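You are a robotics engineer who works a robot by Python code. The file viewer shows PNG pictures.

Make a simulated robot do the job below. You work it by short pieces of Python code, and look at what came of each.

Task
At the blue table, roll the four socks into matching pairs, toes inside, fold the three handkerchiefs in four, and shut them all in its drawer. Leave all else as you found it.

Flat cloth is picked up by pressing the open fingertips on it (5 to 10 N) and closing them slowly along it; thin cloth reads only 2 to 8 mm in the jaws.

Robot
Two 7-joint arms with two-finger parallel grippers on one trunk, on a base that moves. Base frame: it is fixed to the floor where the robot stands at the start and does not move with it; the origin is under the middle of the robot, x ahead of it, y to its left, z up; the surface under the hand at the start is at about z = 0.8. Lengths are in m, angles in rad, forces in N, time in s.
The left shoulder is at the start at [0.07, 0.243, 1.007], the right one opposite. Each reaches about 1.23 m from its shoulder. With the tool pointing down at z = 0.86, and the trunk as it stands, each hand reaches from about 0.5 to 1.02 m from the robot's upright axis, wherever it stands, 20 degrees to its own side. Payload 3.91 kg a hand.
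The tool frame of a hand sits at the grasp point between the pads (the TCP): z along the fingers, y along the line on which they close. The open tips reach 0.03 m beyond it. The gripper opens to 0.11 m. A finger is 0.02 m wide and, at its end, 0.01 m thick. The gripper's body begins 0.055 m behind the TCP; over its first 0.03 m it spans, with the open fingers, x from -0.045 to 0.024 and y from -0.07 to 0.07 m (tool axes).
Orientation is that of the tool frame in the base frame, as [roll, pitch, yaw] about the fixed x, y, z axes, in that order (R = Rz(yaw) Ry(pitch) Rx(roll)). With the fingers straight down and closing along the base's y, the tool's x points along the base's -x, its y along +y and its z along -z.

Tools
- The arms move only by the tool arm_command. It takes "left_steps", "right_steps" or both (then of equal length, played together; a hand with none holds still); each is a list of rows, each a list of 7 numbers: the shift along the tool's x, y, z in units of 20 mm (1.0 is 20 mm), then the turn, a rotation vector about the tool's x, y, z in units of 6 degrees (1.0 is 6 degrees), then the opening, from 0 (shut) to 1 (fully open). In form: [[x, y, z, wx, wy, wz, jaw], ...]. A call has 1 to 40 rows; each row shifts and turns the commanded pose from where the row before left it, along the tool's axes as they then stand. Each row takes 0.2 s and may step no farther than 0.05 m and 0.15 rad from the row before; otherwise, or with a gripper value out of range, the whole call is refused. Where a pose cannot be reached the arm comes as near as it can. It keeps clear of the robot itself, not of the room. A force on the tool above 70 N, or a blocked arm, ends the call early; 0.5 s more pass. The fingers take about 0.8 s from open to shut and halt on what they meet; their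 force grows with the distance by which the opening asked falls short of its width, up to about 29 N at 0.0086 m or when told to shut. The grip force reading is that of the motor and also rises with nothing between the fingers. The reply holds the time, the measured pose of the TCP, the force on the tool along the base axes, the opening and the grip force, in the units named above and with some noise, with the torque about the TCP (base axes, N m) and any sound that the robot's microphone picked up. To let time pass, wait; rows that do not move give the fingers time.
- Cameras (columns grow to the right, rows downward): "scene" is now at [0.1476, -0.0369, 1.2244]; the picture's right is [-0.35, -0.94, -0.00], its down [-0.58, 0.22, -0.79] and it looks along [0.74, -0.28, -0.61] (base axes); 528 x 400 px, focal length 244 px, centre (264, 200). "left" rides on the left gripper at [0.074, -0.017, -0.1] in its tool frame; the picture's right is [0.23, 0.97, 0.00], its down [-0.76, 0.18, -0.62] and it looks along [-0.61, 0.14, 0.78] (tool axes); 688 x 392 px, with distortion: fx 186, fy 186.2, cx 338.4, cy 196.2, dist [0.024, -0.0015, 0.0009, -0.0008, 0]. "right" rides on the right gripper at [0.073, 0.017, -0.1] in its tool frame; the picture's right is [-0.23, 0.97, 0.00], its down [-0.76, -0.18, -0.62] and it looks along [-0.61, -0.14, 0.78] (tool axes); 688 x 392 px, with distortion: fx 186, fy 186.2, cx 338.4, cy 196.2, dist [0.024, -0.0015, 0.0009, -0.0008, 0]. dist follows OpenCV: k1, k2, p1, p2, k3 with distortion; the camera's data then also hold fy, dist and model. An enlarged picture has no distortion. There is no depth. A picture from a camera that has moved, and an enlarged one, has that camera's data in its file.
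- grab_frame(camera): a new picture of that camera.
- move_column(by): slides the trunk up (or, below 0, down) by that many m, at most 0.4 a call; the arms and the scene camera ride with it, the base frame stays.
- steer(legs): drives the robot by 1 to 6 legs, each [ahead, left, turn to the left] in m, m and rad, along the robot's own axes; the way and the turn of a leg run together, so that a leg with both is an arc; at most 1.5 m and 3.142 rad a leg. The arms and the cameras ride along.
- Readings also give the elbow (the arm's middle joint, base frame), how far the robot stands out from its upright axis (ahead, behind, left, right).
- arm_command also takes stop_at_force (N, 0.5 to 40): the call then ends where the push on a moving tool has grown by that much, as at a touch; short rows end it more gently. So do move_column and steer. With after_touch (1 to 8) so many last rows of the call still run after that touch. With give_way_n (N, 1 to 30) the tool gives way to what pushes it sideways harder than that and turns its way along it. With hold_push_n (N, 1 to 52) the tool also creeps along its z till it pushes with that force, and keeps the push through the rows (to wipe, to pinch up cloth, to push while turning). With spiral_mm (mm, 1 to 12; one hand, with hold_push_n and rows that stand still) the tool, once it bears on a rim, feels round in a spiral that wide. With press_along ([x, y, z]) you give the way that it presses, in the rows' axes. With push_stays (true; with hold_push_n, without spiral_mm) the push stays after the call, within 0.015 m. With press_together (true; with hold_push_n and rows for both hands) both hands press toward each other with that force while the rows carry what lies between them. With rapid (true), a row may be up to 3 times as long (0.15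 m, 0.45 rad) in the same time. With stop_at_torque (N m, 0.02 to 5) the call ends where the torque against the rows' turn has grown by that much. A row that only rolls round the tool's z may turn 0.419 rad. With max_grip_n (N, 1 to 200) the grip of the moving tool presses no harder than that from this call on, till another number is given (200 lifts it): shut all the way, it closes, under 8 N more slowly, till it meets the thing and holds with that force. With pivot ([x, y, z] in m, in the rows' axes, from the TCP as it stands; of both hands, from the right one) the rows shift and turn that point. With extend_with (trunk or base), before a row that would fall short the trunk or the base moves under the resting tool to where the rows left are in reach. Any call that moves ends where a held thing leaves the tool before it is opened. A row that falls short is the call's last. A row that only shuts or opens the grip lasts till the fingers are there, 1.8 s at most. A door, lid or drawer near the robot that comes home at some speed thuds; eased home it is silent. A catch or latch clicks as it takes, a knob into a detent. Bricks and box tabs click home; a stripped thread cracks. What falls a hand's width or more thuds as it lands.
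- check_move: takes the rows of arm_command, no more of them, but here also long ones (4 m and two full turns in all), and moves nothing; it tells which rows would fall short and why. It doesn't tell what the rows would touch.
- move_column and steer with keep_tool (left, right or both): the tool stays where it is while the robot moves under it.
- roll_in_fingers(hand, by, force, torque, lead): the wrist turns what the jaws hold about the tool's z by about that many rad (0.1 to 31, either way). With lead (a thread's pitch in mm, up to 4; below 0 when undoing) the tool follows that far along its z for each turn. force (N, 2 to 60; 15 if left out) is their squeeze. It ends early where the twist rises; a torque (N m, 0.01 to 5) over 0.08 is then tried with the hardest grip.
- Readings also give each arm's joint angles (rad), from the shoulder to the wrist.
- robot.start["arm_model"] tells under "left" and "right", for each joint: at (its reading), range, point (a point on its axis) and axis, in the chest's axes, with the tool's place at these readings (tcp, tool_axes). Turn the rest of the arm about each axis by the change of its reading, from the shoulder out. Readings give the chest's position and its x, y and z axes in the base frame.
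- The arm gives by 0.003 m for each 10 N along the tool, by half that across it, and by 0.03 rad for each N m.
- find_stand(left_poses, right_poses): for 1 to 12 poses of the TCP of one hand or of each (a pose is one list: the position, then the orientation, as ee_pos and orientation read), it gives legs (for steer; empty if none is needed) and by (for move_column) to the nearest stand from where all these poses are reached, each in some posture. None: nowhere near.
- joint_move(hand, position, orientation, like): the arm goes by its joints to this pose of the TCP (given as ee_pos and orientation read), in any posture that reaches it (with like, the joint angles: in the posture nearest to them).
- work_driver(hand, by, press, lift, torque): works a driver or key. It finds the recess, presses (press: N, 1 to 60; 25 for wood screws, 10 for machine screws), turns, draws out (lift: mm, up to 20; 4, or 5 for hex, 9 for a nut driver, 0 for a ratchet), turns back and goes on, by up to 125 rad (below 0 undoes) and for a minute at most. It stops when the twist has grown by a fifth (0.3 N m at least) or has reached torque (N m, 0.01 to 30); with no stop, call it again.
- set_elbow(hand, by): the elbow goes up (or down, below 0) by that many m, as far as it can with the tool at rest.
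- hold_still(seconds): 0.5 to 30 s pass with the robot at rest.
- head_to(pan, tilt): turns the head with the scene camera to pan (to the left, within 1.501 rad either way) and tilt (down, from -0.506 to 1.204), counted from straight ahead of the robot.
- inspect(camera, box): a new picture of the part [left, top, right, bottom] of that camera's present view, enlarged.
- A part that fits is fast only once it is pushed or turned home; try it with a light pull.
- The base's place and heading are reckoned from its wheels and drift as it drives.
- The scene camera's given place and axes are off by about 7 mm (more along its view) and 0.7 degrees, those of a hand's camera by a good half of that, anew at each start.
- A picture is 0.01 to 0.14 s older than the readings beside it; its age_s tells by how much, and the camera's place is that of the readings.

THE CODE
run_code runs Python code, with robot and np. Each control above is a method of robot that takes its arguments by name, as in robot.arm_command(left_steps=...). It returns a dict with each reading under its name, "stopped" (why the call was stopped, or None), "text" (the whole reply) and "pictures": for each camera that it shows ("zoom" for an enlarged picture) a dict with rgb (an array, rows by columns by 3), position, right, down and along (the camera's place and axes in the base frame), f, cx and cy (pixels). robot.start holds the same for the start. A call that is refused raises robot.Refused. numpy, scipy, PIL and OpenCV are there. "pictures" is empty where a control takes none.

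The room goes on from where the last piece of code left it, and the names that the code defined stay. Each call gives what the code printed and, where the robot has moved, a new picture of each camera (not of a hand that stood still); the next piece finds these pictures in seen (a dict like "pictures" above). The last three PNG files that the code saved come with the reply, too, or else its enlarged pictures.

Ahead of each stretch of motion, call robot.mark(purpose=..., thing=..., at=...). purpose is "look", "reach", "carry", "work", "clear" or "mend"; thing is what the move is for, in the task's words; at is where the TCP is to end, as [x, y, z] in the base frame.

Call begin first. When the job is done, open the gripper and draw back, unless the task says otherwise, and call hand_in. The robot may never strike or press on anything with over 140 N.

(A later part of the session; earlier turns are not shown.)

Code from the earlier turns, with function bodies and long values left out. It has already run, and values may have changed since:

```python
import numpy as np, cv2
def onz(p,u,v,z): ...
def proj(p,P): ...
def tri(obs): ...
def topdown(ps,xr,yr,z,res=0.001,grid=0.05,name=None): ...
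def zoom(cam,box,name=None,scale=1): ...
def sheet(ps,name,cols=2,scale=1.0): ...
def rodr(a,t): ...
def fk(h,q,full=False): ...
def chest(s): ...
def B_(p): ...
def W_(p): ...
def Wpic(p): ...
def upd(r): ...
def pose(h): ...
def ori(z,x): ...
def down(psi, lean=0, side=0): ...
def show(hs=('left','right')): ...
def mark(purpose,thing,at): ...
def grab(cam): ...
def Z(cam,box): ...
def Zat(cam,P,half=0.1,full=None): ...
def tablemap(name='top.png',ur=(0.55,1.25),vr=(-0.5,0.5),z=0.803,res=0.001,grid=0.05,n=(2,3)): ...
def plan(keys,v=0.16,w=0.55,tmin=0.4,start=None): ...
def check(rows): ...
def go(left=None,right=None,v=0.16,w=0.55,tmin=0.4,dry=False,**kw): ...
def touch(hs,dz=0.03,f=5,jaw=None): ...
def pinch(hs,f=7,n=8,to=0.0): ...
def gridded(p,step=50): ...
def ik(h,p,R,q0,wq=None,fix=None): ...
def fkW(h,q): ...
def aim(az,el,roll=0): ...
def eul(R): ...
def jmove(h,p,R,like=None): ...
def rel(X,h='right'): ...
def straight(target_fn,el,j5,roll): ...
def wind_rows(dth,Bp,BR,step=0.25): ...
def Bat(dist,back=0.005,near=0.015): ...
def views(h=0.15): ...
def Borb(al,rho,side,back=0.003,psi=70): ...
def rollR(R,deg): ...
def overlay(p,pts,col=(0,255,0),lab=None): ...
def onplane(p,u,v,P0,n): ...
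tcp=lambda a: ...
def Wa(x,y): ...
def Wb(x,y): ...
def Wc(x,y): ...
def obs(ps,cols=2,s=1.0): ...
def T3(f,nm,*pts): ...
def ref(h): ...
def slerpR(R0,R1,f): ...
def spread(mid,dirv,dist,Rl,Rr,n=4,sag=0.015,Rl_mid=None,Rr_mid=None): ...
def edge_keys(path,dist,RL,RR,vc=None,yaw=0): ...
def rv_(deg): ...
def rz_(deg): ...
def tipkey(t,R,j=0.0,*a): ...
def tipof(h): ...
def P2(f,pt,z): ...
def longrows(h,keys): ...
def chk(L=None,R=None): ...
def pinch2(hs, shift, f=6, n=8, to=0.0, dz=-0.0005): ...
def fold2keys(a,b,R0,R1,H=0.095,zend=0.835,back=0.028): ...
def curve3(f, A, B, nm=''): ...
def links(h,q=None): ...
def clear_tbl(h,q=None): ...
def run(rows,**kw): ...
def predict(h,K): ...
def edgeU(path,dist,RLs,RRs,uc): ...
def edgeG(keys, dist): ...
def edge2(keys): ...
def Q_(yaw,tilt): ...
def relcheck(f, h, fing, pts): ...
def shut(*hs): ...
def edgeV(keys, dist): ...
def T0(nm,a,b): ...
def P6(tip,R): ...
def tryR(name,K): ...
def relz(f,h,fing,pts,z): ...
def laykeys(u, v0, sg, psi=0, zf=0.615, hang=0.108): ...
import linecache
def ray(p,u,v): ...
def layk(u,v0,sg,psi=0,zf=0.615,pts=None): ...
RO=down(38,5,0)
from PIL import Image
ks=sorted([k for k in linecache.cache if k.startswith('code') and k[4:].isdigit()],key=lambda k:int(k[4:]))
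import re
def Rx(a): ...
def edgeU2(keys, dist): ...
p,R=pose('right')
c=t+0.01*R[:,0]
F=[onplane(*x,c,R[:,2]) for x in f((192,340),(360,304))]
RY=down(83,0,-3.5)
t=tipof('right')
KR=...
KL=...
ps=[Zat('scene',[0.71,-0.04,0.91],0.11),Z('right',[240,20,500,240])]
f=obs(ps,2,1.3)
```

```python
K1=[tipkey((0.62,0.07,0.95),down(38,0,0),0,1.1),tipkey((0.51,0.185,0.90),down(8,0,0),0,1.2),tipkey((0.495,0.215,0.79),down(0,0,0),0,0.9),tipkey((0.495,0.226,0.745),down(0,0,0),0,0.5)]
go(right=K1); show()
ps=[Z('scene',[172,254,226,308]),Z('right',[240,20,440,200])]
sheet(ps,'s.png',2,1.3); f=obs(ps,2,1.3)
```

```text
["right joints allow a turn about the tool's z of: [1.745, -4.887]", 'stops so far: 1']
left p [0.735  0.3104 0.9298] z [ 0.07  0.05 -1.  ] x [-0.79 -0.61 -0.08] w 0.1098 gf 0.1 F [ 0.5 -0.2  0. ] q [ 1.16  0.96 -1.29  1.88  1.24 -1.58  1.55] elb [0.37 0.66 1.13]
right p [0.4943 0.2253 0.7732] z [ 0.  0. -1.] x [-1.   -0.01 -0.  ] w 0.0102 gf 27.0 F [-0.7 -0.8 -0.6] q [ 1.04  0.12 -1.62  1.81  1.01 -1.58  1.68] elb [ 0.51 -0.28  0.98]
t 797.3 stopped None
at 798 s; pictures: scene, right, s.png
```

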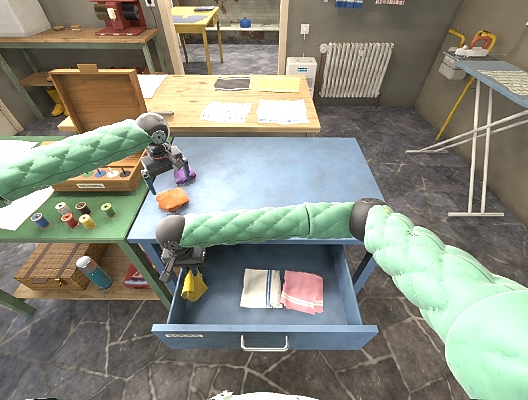

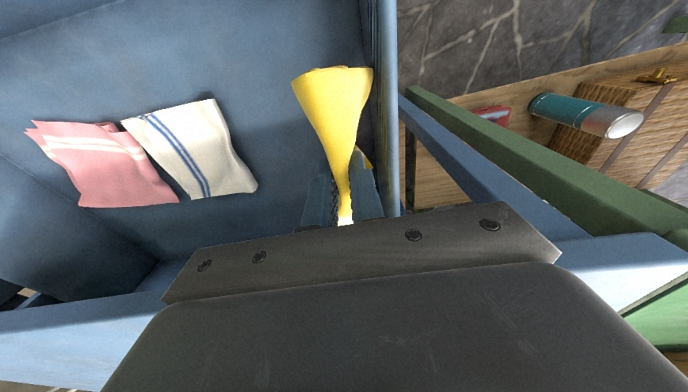

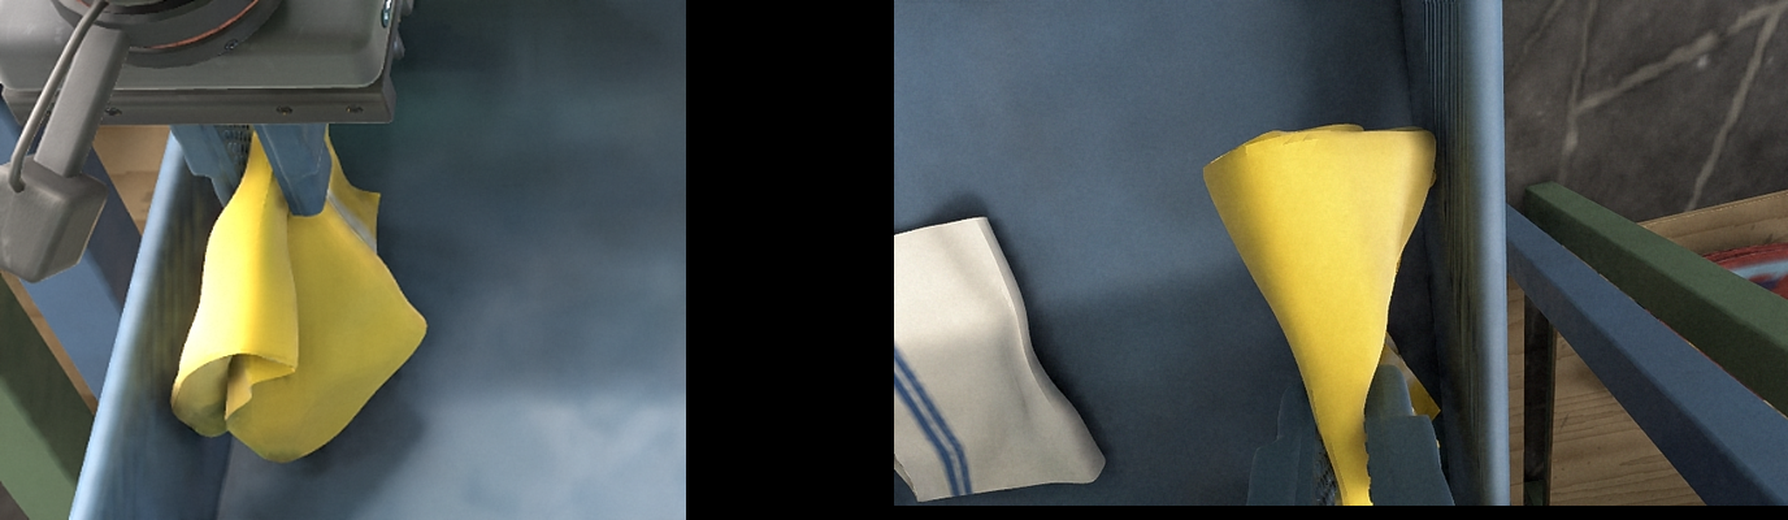

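```python
PY=[(0.0,0.110,3,0.5),(0.026,0.086,10,0.6),(0.068,0.050,18,0.7),(0.105,0.026,23,0.7),(0.130,0.018,25,0.6)]
K2=layk(0.50,0.238,-1,pts=PY)
go(right=K2); show()
ps=[Z('scene',[190,250,270,320]),Z('right',[240,0,560,240])]
sheet(ps,'s.png',2,1.3); f=obs(ps,2,1.3)
```

```text
["right joints allow a turn about the tool's z of: [2.443, -5.585]", 'stops so far: 1']
left p [0.735  0.3106 0.9297] z [ 0.07  0.05 -1.  ] x [-0.79 -0.61 -0.08] w 0.1098 gf 0.1 F [ 0.5 -0.2 -0.1] q [ 1.16  0.96 -1.29  1.88  1.24 -1.57  1.55] elb [0.37 0.66 1.13]
right p [0.4991 0.095  0.6606] z [-0.    0.42 -0.91] x [-1.  0.  0.] w 0.0102 gf 26.9 F [-0.6 -0.3 -0.5] q [ 0.84  0.5  -1.6   1.91  0.88 -1.01  1.45] elb [ 0.41 -0.47  0.93]
t 801.9 stopped None
at 802 s; pictures: scene, right, s.png
```

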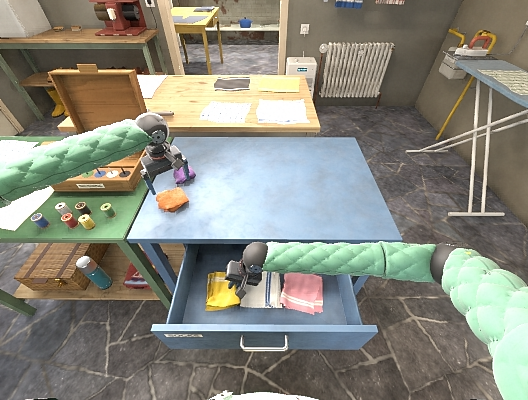

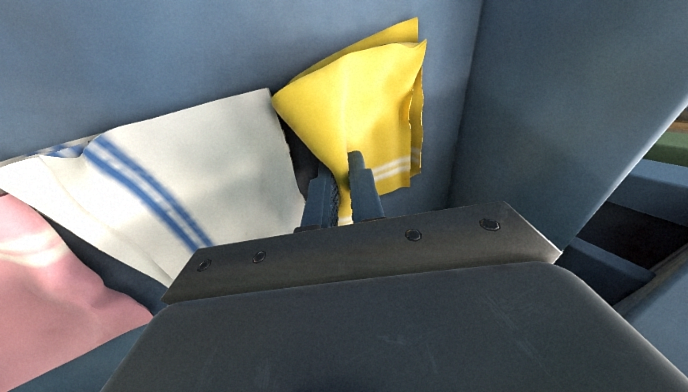

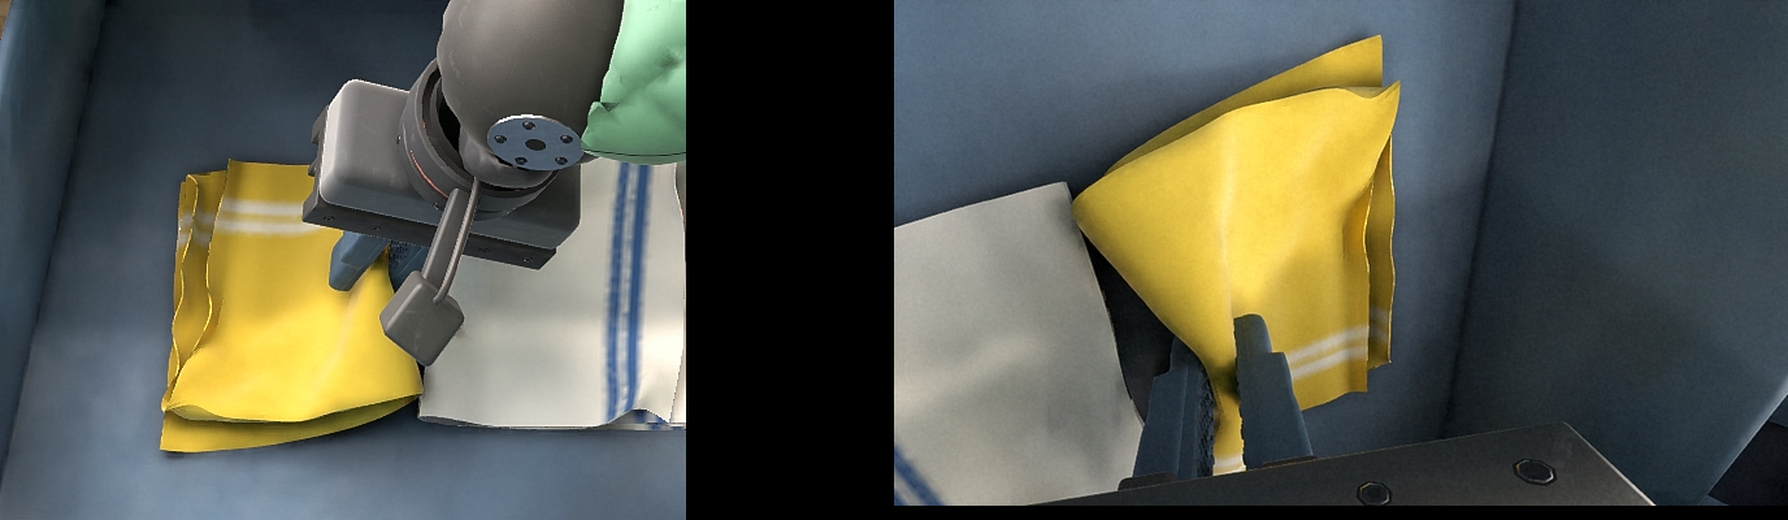

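```python
p,R=pose('right'); t=tipof('right')
mark('clear','yellow handkerchief',(0.45,-0.20,0.90))
K=[tipkey(t+[0,-0.002,-0.001],R,0.028,0.6),tipkey(t+[0,-0.004,0]-0.05*R[:,2],R,0.030,0.6),
   tipkey((0.49,0.03,0.77),down(10,0,-14),0.03,0.8),tipkey((0.45,-0.20,0.87),down(50,0,5),0.028,1.5)]
predict('right',K)
go(right=K); show()
ps=[Z('scene',[196,258,256,320]),Z('scene',[190,240,340,336])]
sheet(ps,'s.png',2,1.3); f=obs(ps,2,1.3)
```

```text
right [ 0.83  0.5  -1.6   1.91  0.87 -1.    1.45] [ 0.41 -0.47  0.93] (0.098, 0.098)
right [ 0.87  0.55 -1.58  2.    0.91 -1.05  1.46] [ 0.42 -0.5   0.95] (0.123, 0.123)
right [ 1.04  0.6  -1.6   2.15  1.07 -1.3   1.37] [ 0.45 -0.52  1.02] (0.209, 0.209)
right [ 1.27  1.   -1.7   2.47  1.09 -1.51  0.63] [ 0.36 -0.68  1.16] (0.332, 0.332)
["right joints allow a turn about the tool's z of: [2.443, -3.84]", 'stops so far: 1']
left p [0.735  0.3098 0.93  ] z [ 0.07  0.05 -1.  ] x [-0.79 -0.61 -0.08] w 0.1098 gf 0.0 F [ 0.  -0.4  0.2] q [ 1.15  0.96 -1.29  1.88  1.24 -1.57  1.54] elb [0.37 0.66 1.13]
right p [ 0.4473 -0.1975  0.8997] z [ 0.07 -0.05 -1.  ] x [-0.64 -0.77 -0.  ] w 0.0299 gf 0.0 F [-0.4 -0.9 -0.3] q [ 1.32  0.99 -1.74  2.47  1.1  -1.5   0.65] elb [ 0.36 -0.68  1.17]
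t 807.1 stopped None
at 807 s; pictures: scene, right, s.png
```

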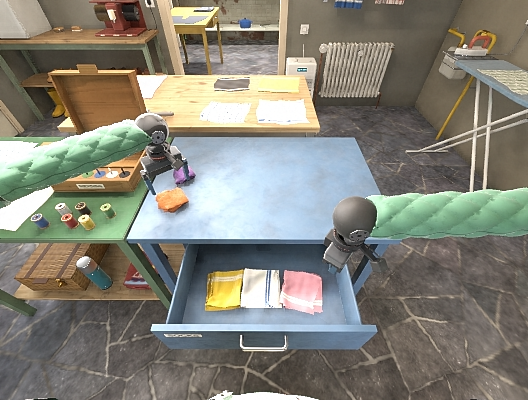

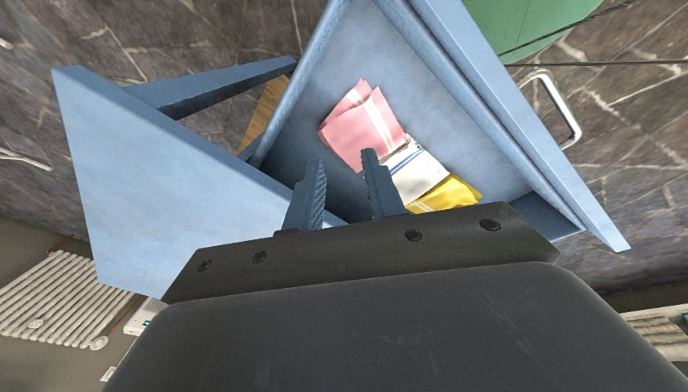

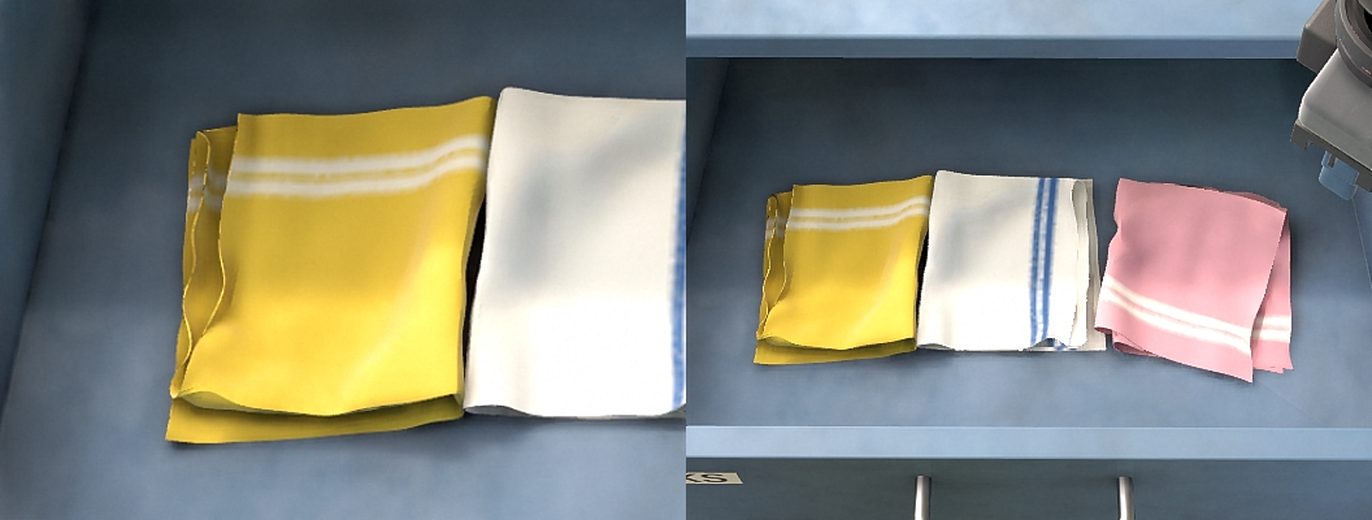

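```python
ps=[Z('left',[270,75,410,200]),Z('scene',[148,160,208,220]),Z('left',[215,150,315,230])]
sheet(ps,'s.png',2,1.3); f=obs(ps,2,1.3)
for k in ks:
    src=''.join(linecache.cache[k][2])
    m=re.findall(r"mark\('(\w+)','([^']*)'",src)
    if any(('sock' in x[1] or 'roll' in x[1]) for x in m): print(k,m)
```

```text
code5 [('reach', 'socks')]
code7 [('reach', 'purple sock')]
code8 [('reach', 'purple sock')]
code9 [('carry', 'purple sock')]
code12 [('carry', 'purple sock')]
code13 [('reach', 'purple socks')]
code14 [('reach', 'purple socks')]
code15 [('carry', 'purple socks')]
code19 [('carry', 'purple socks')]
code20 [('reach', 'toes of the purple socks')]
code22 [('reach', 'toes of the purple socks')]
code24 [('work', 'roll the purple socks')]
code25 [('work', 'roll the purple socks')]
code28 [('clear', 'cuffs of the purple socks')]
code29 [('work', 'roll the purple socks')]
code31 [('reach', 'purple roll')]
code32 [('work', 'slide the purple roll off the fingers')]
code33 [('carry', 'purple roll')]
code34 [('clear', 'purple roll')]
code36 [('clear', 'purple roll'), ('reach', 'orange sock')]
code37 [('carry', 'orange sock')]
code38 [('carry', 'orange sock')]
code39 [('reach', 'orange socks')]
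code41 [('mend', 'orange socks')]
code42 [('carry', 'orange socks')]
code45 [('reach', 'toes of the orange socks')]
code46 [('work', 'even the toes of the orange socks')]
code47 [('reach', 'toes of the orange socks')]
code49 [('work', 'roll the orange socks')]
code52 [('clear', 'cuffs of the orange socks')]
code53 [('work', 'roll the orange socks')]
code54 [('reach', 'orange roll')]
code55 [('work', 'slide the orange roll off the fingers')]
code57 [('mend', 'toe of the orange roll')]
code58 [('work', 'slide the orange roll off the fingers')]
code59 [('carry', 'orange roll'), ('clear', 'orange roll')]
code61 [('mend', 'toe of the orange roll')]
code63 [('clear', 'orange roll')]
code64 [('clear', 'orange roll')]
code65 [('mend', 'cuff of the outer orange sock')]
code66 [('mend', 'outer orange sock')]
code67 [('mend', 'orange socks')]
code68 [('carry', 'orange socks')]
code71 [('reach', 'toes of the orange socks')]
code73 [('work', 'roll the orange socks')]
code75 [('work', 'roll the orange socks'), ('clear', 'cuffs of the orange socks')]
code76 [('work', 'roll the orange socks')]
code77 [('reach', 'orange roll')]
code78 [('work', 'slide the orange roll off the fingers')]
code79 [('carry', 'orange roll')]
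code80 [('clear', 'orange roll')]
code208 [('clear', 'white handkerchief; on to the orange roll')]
at 807 s; pictures: s.png
```

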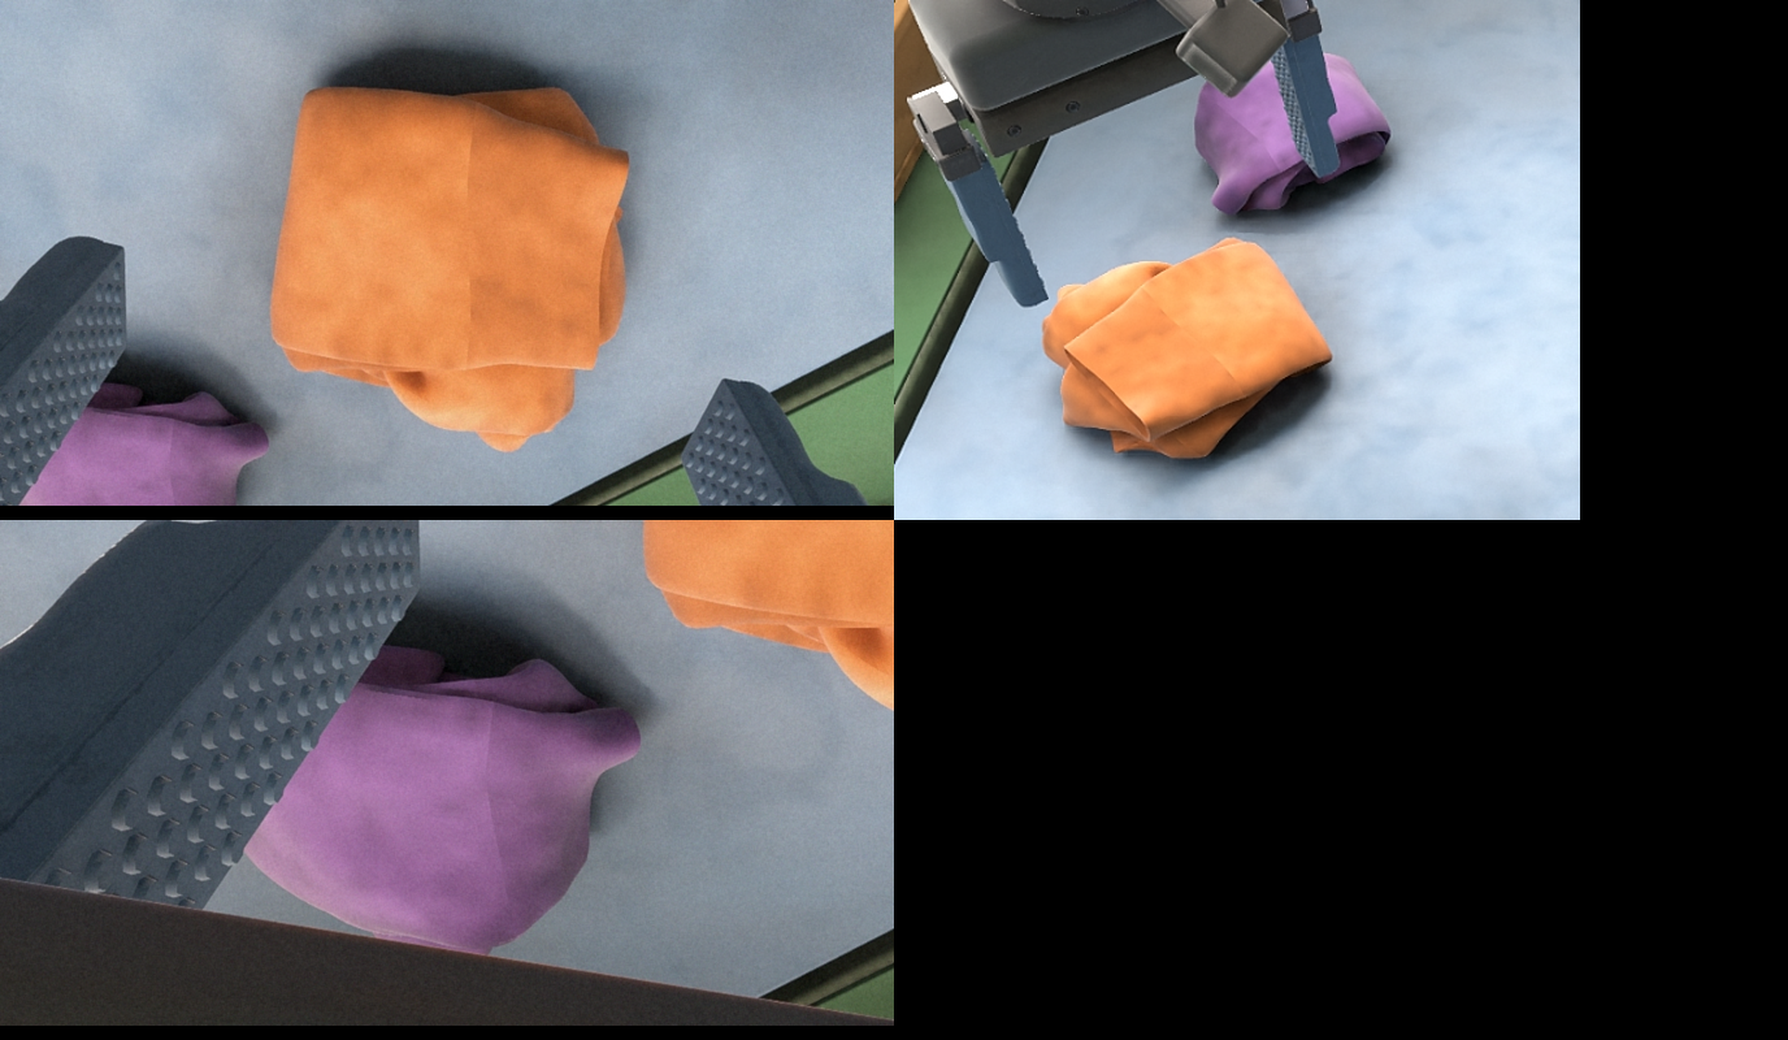

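```python
a=T3(f,'fold near',(1332,357),(312,92)); b=T3(f,'cuff near',(1150,441),(628,152)); c=T3(f,'cuff far',(1066,347),(594,368)); d=T3(f,'fold far',(1240,243),(275,335))
T3(f,'rib near',(1243,400),(478,125)); T3(f,'rib far',(1142,287),(467,366)); T3(f,'heel tip',(1058,292),(505,451)); T3(f,'low near',(1205,457),(560,90))
print(np.linalg.norm(a-b),np.linalg.norm(c-d),np.linalg.norm(a-d),np.linalg.norm(b-c))
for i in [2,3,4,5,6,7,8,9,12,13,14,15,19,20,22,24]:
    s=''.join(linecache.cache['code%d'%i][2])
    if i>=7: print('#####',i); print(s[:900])
```

```text
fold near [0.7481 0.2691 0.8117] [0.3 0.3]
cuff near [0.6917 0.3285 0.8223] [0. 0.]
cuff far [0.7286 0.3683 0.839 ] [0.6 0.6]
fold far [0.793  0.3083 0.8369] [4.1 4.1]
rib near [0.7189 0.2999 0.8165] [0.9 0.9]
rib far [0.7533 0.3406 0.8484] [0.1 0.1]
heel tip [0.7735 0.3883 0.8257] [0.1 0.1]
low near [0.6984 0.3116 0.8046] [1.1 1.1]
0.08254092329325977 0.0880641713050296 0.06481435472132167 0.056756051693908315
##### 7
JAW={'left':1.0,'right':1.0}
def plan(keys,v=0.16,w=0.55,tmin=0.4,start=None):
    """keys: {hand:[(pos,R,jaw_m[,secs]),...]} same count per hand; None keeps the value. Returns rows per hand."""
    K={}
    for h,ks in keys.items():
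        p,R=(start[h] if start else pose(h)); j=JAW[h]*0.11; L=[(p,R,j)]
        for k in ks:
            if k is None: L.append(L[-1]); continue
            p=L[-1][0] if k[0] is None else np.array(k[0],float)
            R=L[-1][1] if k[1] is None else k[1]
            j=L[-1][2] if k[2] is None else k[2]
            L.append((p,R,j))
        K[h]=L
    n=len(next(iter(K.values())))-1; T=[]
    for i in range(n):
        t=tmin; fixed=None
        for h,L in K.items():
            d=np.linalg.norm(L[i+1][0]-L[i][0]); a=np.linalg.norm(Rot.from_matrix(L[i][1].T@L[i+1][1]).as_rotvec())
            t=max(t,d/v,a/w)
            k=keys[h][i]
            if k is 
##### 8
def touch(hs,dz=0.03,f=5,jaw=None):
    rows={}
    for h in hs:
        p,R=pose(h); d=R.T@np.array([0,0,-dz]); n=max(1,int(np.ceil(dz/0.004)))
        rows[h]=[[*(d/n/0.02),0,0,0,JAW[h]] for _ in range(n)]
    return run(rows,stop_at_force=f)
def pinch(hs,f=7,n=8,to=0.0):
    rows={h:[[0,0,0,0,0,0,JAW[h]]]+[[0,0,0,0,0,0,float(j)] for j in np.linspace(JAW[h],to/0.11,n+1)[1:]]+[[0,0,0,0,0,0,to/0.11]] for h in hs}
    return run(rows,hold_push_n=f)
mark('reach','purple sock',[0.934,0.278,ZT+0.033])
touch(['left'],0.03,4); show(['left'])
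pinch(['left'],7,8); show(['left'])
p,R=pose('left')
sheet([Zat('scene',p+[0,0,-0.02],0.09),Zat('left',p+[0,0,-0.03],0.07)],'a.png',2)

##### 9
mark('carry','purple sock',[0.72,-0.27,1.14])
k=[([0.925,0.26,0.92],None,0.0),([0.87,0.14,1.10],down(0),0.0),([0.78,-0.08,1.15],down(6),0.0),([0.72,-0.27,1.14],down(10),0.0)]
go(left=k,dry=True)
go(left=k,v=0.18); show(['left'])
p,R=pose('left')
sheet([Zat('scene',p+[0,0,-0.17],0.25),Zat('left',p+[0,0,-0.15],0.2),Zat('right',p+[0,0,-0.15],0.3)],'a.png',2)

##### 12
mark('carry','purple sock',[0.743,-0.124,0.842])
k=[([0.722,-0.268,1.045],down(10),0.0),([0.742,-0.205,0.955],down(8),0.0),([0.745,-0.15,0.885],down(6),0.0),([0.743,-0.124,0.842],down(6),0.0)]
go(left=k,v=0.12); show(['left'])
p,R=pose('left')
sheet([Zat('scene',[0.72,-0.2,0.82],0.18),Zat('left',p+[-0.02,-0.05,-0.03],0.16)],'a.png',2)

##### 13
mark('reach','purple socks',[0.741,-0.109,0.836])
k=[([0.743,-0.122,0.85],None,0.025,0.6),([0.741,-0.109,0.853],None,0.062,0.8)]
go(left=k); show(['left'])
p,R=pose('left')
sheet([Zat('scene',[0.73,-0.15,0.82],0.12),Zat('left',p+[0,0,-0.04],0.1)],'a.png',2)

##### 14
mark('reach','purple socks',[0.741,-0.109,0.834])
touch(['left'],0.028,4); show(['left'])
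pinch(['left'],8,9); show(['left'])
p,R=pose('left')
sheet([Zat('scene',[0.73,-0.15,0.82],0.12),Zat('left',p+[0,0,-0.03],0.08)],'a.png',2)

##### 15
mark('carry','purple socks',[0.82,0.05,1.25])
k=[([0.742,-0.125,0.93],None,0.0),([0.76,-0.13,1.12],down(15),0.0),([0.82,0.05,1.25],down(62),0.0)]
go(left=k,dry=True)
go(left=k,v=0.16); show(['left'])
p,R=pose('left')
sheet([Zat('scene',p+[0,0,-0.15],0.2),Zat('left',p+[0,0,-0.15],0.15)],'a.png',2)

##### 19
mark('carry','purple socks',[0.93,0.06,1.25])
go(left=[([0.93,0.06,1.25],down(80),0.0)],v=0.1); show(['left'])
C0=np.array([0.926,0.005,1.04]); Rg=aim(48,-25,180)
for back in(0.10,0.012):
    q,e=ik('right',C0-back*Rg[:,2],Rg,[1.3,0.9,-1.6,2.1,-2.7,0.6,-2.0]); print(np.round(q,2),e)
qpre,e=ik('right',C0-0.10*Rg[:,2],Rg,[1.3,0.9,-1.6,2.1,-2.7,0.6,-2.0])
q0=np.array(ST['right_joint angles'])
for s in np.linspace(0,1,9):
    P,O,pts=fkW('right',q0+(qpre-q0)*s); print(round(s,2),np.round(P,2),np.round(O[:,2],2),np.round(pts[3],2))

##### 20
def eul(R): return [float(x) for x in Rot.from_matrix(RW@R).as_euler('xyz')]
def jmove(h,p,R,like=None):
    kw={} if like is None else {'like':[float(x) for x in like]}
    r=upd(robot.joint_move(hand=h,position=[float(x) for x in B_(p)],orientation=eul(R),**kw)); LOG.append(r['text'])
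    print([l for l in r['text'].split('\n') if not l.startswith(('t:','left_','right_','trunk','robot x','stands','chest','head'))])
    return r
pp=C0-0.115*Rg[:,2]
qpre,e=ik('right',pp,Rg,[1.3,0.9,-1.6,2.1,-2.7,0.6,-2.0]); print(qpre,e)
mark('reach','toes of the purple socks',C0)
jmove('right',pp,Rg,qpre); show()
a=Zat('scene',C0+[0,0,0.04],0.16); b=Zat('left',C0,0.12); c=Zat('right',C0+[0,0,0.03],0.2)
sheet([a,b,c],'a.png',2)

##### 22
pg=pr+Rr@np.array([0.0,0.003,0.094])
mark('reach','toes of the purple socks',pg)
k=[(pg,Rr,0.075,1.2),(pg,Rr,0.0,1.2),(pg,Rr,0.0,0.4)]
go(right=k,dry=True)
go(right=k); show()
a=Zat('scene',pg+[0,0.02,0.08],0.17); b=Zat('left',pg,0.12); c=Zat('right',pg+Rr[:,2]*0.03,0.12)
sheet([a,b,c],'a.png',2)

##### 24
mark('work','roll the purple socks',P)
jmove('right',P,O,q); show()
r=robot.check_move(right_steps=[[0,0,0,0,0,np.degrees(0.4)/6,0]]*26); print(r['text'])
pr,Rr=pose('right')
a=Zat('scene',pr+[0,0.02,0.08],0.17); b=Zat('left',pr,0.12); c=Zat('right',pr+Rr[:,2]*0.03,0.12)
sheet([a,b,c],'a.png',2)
at 807 s; pictures: none, as the robot has not moved
```

```python
s=grab('scene')
for nm,pt,z in [('box near-right bottom',(132,193),0.80),('box far-right top',(153,140),0.88),('box near-right top',(133,172),0.88),('spool',(108,210),0.85),('lid top right',(134,69),1.1)]:
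    print(nm,np.round(onz(s,*pt,z),3))
RLk=down(-135,42)
KL=[tipkey((0.745,0.325,0.915),down(-20,8),0.10,1.5),tipkey((0.745,0.34,0.905),down(-80,22),0.10,1.5),tipkey((0.742,0.345,0.882),RLk,0.10,1.6)]
predict('left',KL); print(go(left=KL,dry=True)['text'])
for k in KL: print('cam',np.round(k[0]+k[1]@np.array([0.095,-0.02,-0.1]),3),'wrist',np.round(k[0]-0.24*k[1][:,2],3))
```

```text
box near-right bottom [0.804 0.503 0.8  ]
box far-right top [1.049 0.471 0.88 ]
box near-right top [0.834 0.479 0.88 ]
spool [0.673 0.515 0.85 ]
lid top right [1.246 0.54  1.1  ]
left [ 1.19  1.03 -1.31  1.89  1.29 -1.44  0.5 ] [0.35 0.69 1.15] (0.339, 0.339)
left [ 1.08  1.09 -1.21  1.8   1.6  -1.26 -0.77] [0.31 0.71 1.14] (0.316, 0.316)
left [ 1.04  0.9  -1.13  1.42  1.95 -1.75 -1.85] [0.38 0.64 1.08] (0.253, 0.253)
25 rows; every row is in reach
every row is in reach
cam [0.633 0.345 1.031] wrist [0.71  0.338 1.182]
cam [0.702 0.471 0.99 ] wrist [0.727 0.44  1.155]
cam [0.839 0.471 0.915] wrist [0.87  0.473 1.083]
at 807 s; pictures: scene
```

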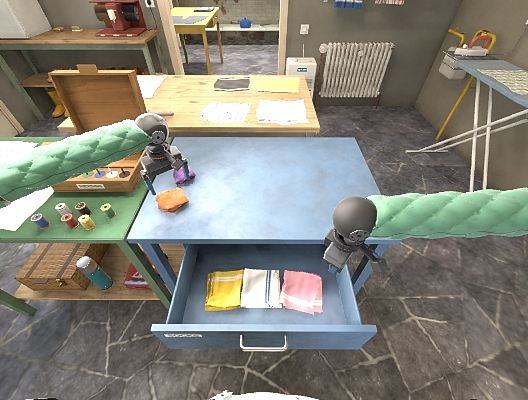

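```python
RLk=down(-145,37)
KL=[tipkey((0.742,0.32,0.915),down(-22,8),0.10,1.4),tipkey((0.742,0.335,0.905),down(-85,20),0.10,1.4),tipkey((0.742,0.345,0.882),RLk,0.10,1.5)]
for k in KL: print('cam',np.round(k[0]+k[1]@np.array([0.095,-0.02,-0.1]),3))
mark('look','orange socks, far end of the roll',tuple(KL[-1][0]))
go(left=KL); show()
ps=[Zat('left',[0.755,0.35,0.825],0.07),grab('left')]
sheet(ps,'s.png',2,1.3); f=obs(ps,2,1.3)
```

```text
cam [0.631 0.343 1.031]
cam [0.71  0.466 0.995]
cam [0.857 0.45  0.929]
["left joints allow a turn about the tool's z of: [1.047, -5.061]", 'stops so far: 1']
left p [0.7566 0.3561 0.9068] z [-0.49 -0.34 -0.8 ] x [ 0.65  0.46 -0.6 ] w 0.0989 gf 0.1 F [ 0.2 -0.3 -0.5] q [ 1.15  0.9  -1.29  1.44  1.9  -1.75 -1.97] elb [0.39 0.64 1.12]
right p [ 0.4472 -0.1975  0.8997] z [ 0.07 -0.05 -1.  ] x [-0.64 -0.77 -0.  ] w 0.0299 gf 0.1 F [-0.4 -0.9 -0.4] q [ 1.32  0.99 -1.74  2.47  1.1  -1.5   0.65] elb [ 0.36 -0.68  1.17]
t 813.4 stopped None
at 813 s; pictures: scene, left, s.png
```

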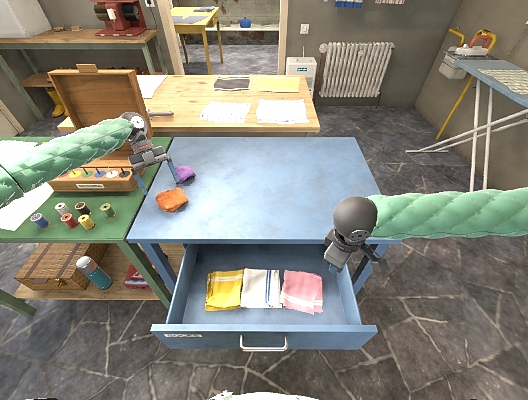

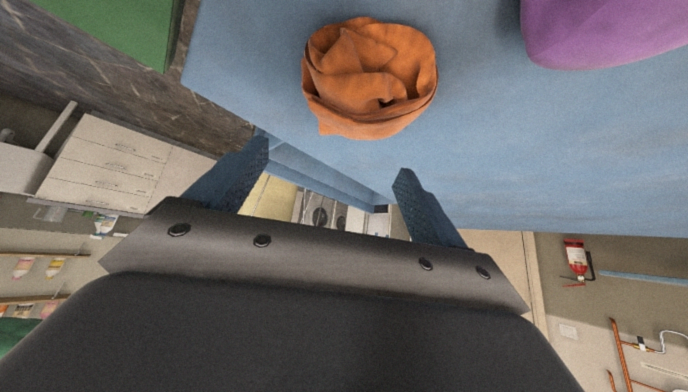

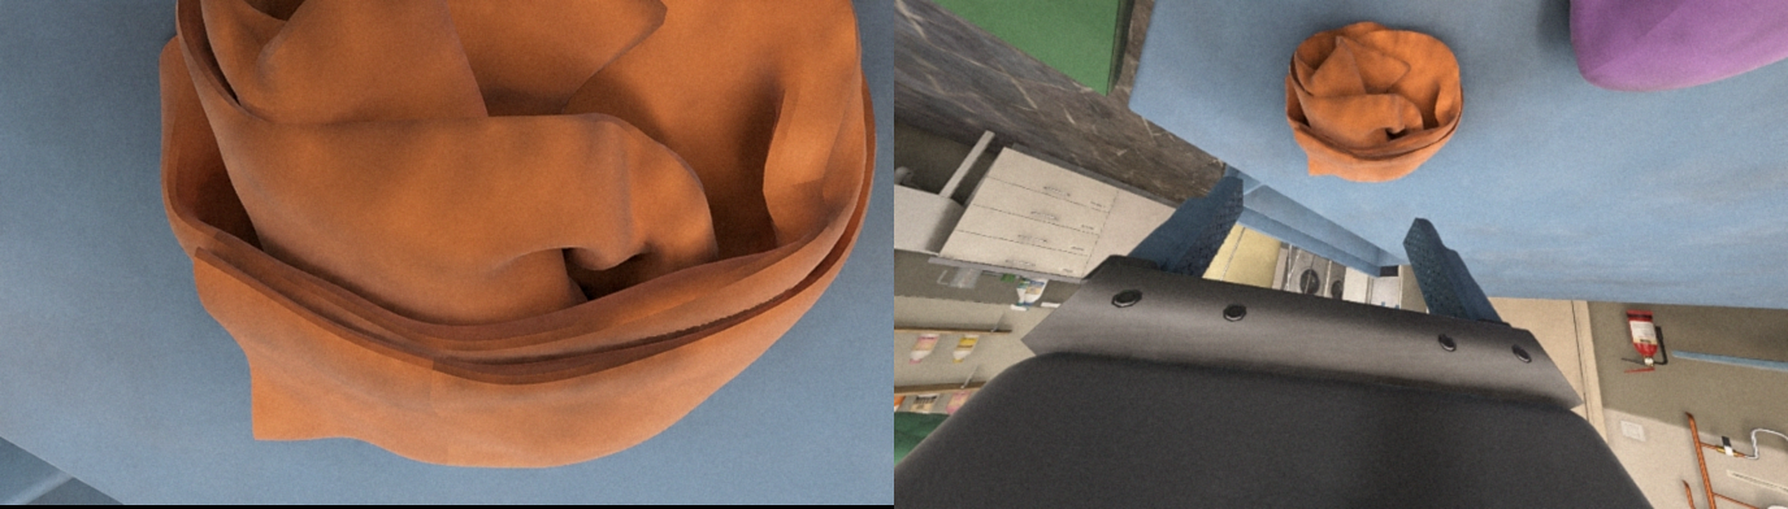

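```python
p=Z('left',[255,5,485,145])
im=p['rgb'][::-1,::-1].astype(float); im=np.clip((im/255)**0.75*300,0,255).astype(np.uint8)
Image.fromarray(im).resize((im.shape[1]*2,im.shape[0]*2),Image.LANCZOS).save('t.png')
pz=p
```

```text
at 813 s; pictures: t.png
```

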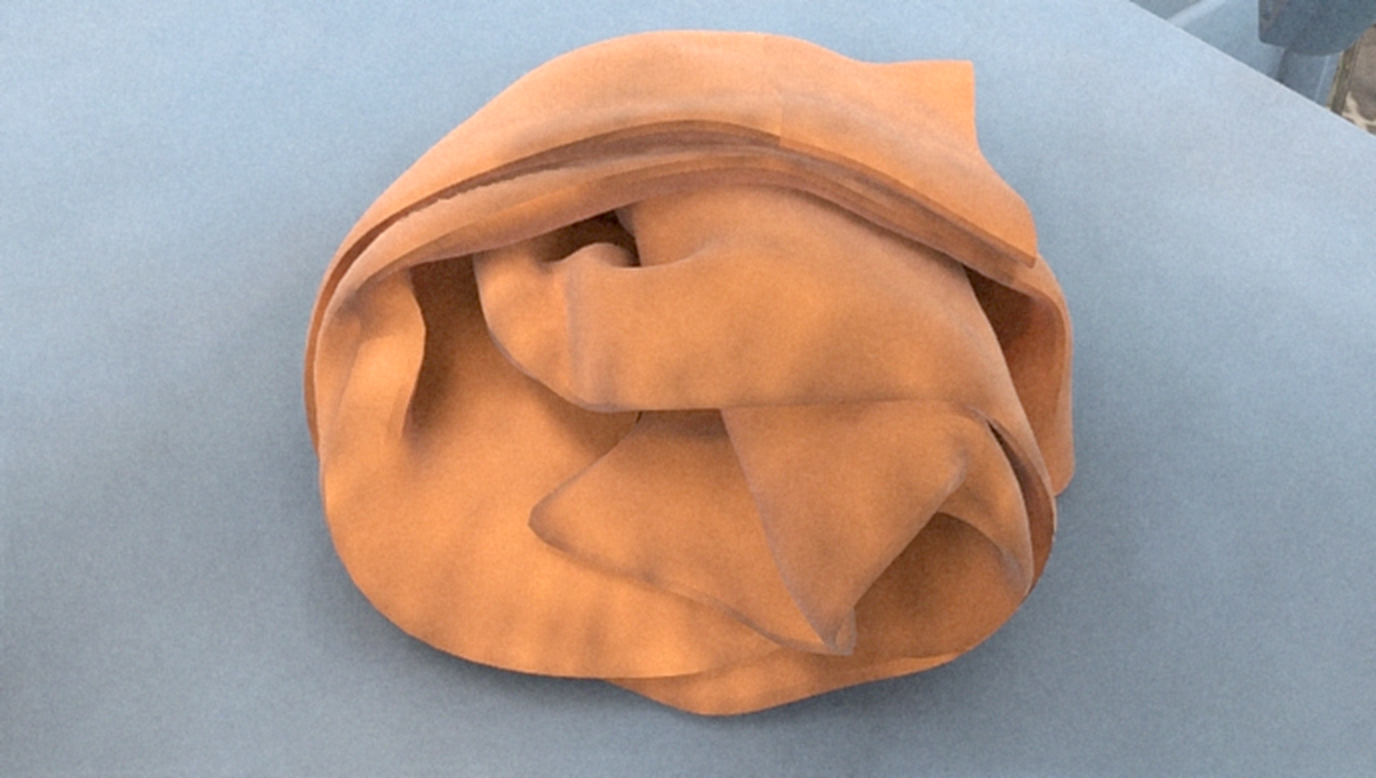

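```python
RLk=down(-148,30)
KL=[tipkey((0.81,0.33,0.895),down(-147,33),0.10,0.7),tipkey((0.892,0.322,0.885),RLk,0.10,0.8)]
for k in KL: print('cam',np.round(k[0]+k[1]@np.array([0.095,-0.02,-0.1]),3))
predict('left',KL)
mark('reach','purple sock roll',(0.905,0.33,0.85))
go(left=KL); show()
p=Z('left',[235,0,505,165])
im=p['rgb'][::-1,::-1].astype(float); im=np.clip((im/255)**0.75*300,0,255).astype(np.uint8)
Image.fromarray(im).resize((im.shape[1]*2,im.shape[0]*2),Image.LANCZOS).save('t.png')
```

```text
cam [0.925 0.429 0.952]
cam [1.006 0.417 0.95 ]
left [ 1.22  0.78 -1.31  1.28  1.83 -1.79 -2.04] [0.45 0.6  1.12] (0.288, 0.288)
left [ 1.28  0.62 -1.34  1.    1.76 -1.8  -2.19] [0.5  0.53 1.13] (0.284, 0.284)
["left joints allow a turn about the tool's z of: [0.698, -5.236]", 'stops so far: 1']
left p [0.9047 0.3291 0.9108] z [-0.42 -0.26 -0.87] x [ 0.74  0.46 -0.5 ] w 0.0989 gf 0.0 F [ 0.1 -0.3 -0.2] q [ 1.28  0.62 -1.33  1.    1.76 -1.8  -2.18] elb [0.5  0.52 1.13]
right p [ 0.4471 -0.198   0.8997] z [ 0.07 -0.05 -1.  ] x [-0.64 -0.77 -0.  ] w 0.0299 gf 0.1 F [-0.7 -0.8 -0.7] q [ 1.32  0.99 -1.74  2.48  1.1  -1.5   0.65] elb [ 0.36 -0.68  1.17]
t 815.5 stopped None
at 815 s; pictures: scene, left, t.png
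```

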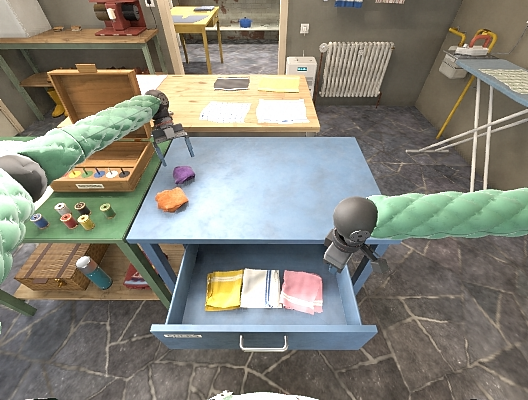

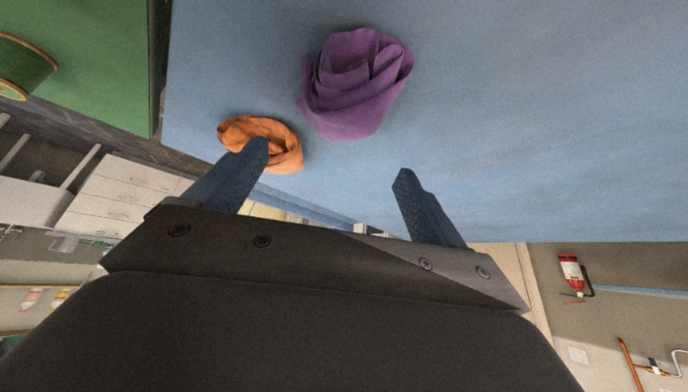

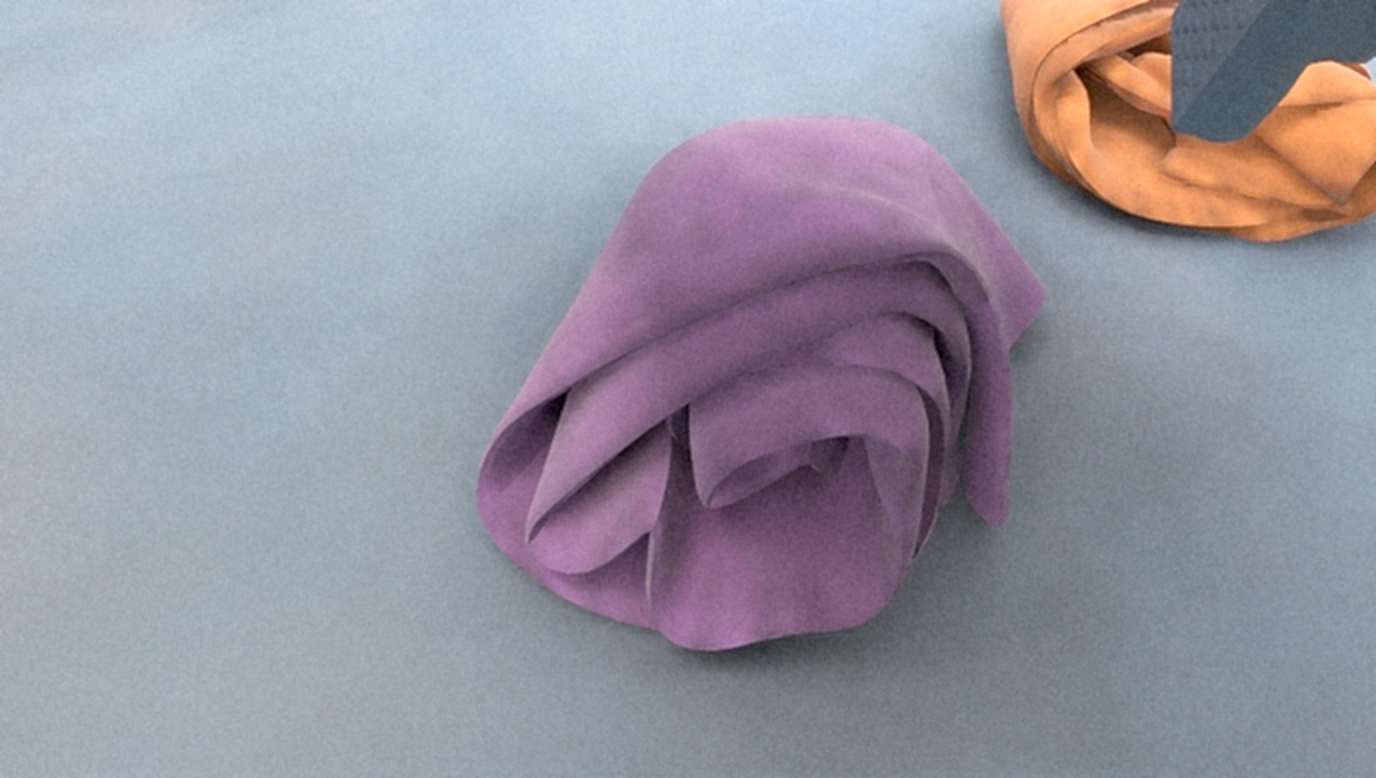

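```python
ps=[Z('left',[255,0,465,160]),Z('scene',[160,154,206,196])]
sheet(ps,'s.png',2,1.3); f=obs(ps,2,1.3)
```

```text
at 815 s; pictures: s.png
```

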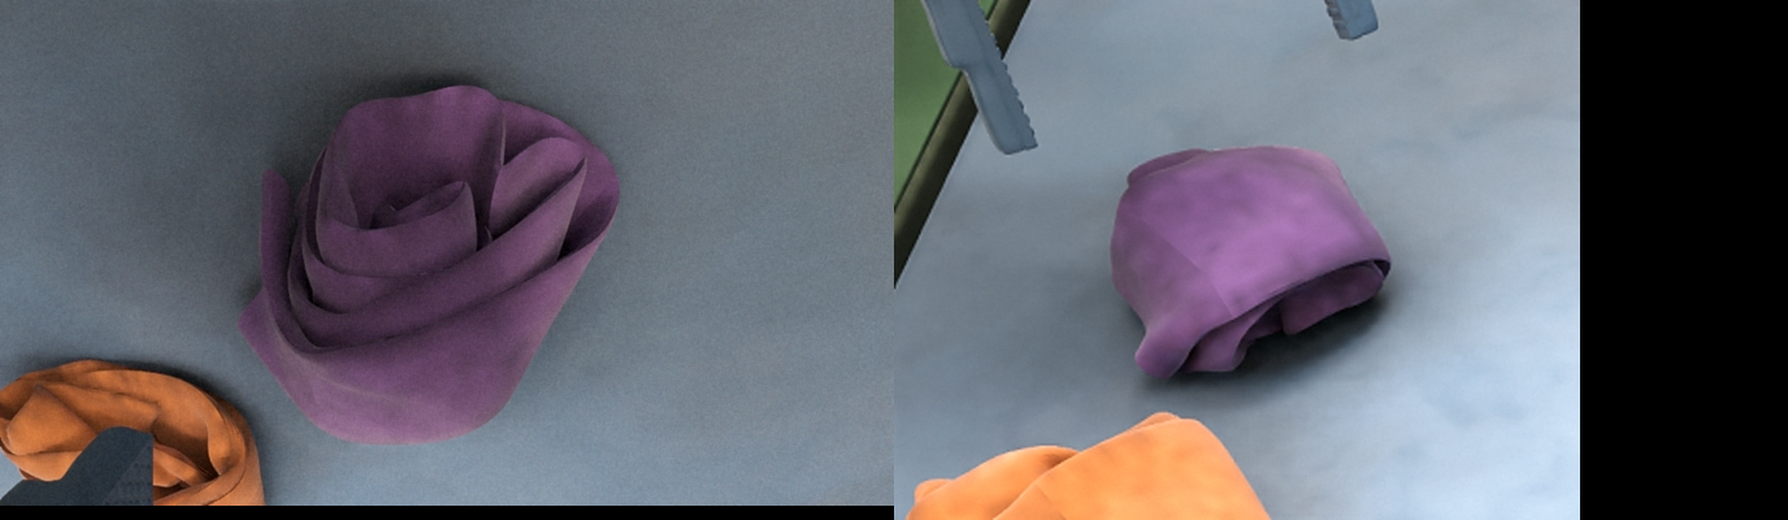

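```python
T3(f,'cuff near',(239,322),(1140,358))
for nm,pt,z in [('cuff far',(270,172),0.815),('right far',(620,190),0.812),('heel far',(470,87),0.805),('heel far2',(360,103),0.81),('top far',(320,350),0.845),('core',(440,195),0.825)]:
    print(nm,np.round(onz(*f(pt)[0],z),4))
for nm,pt,z in [('right near',(1390,266),0.815),('right far',(1330,160),0.82),('near top',(1260,290),0.835),('left',(1112,250),0.83),('near bottom',(1300,333),0.803)]:
    print('sc',nm,np.round(onz(*f(pt)[0],z),4))
```

```text
cuff near [0.85   0.3488 0.8078] [3.8 3.8]
cuff far [0.8982 0.3723 0.815 ]
right far [0.9538 0.3133 0.812 ]
heel far [0.9388 0.3499 0.805 ]
heel far2 [0.9216 0.3657 0.81  ]
top far [0.8917 0.3466 0.845 ]
core [0.9287 0.3459 0.825 ]
sc right near [0.8875 0.2705 0.815 ]
sc right far [0.9365 0.2989 0.82  ]
sc near top [0.8528 0.3007 0.835 ]
sc left [0.8784 0.355  0.83  ]
sc near bottom [0.8683 0.2986 0.803 ]
at 815 s; pictures: none, as the robot has not moved
```

```python
RP=down(-151,15)
c=np.array([0.893,0.3235,0.808])
go(left=[tipkey(c-0.055*RP[:,2],RP,0.107,0.7),tipkey(c,RP,0.107,0.8)])
ps=[Z('left',[215,30,485,230]),Z('scene',[155,150,211,200])]
go(left=[tipkey(c,RP,0.04,1.2)]); show()
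ps+=[Z('left',[215,30,485,230]),Z('scene',[155,150,211,200])]
sheet(ps,'s.png',2,1.3); f=obs(ps,2,1.3)
```

```text
["left joints allow a turn about the tool's z of: [0.698, -5.061]", 'stops so far: 1']
["left joints allow a turn about the tool's z of: [0.698, -5.061]", 'stops so far: 1']
left p [0.8999 0.3264 0.8374] z [-0.22 -0.12 -0.97] x [ 0.85  0.47 -0.25] w 0.0384 gf 1.0 F [ 0.2 -0.   0.1] q [ 1.23  0.67 -1.39  1.15  1.55 -1.56 -2.18] elb [0.48 0.54 1.11]
right p [ 0.447  -0.198   0.8997] z [ 0.07 -0.05 -1.  ] x [-0.64 -0.77 -0.  ] w 0.0299 gf 0.0 F [-0.7 -0.7 -0.7] q [ 1.32  0.99 -1.74  2.48  1.1  -1.5   0.65] elb [ 0.36 -0.68  1.17]
t 825.4 stopped None
at 826 s; pictures: scene, left, s.png
```

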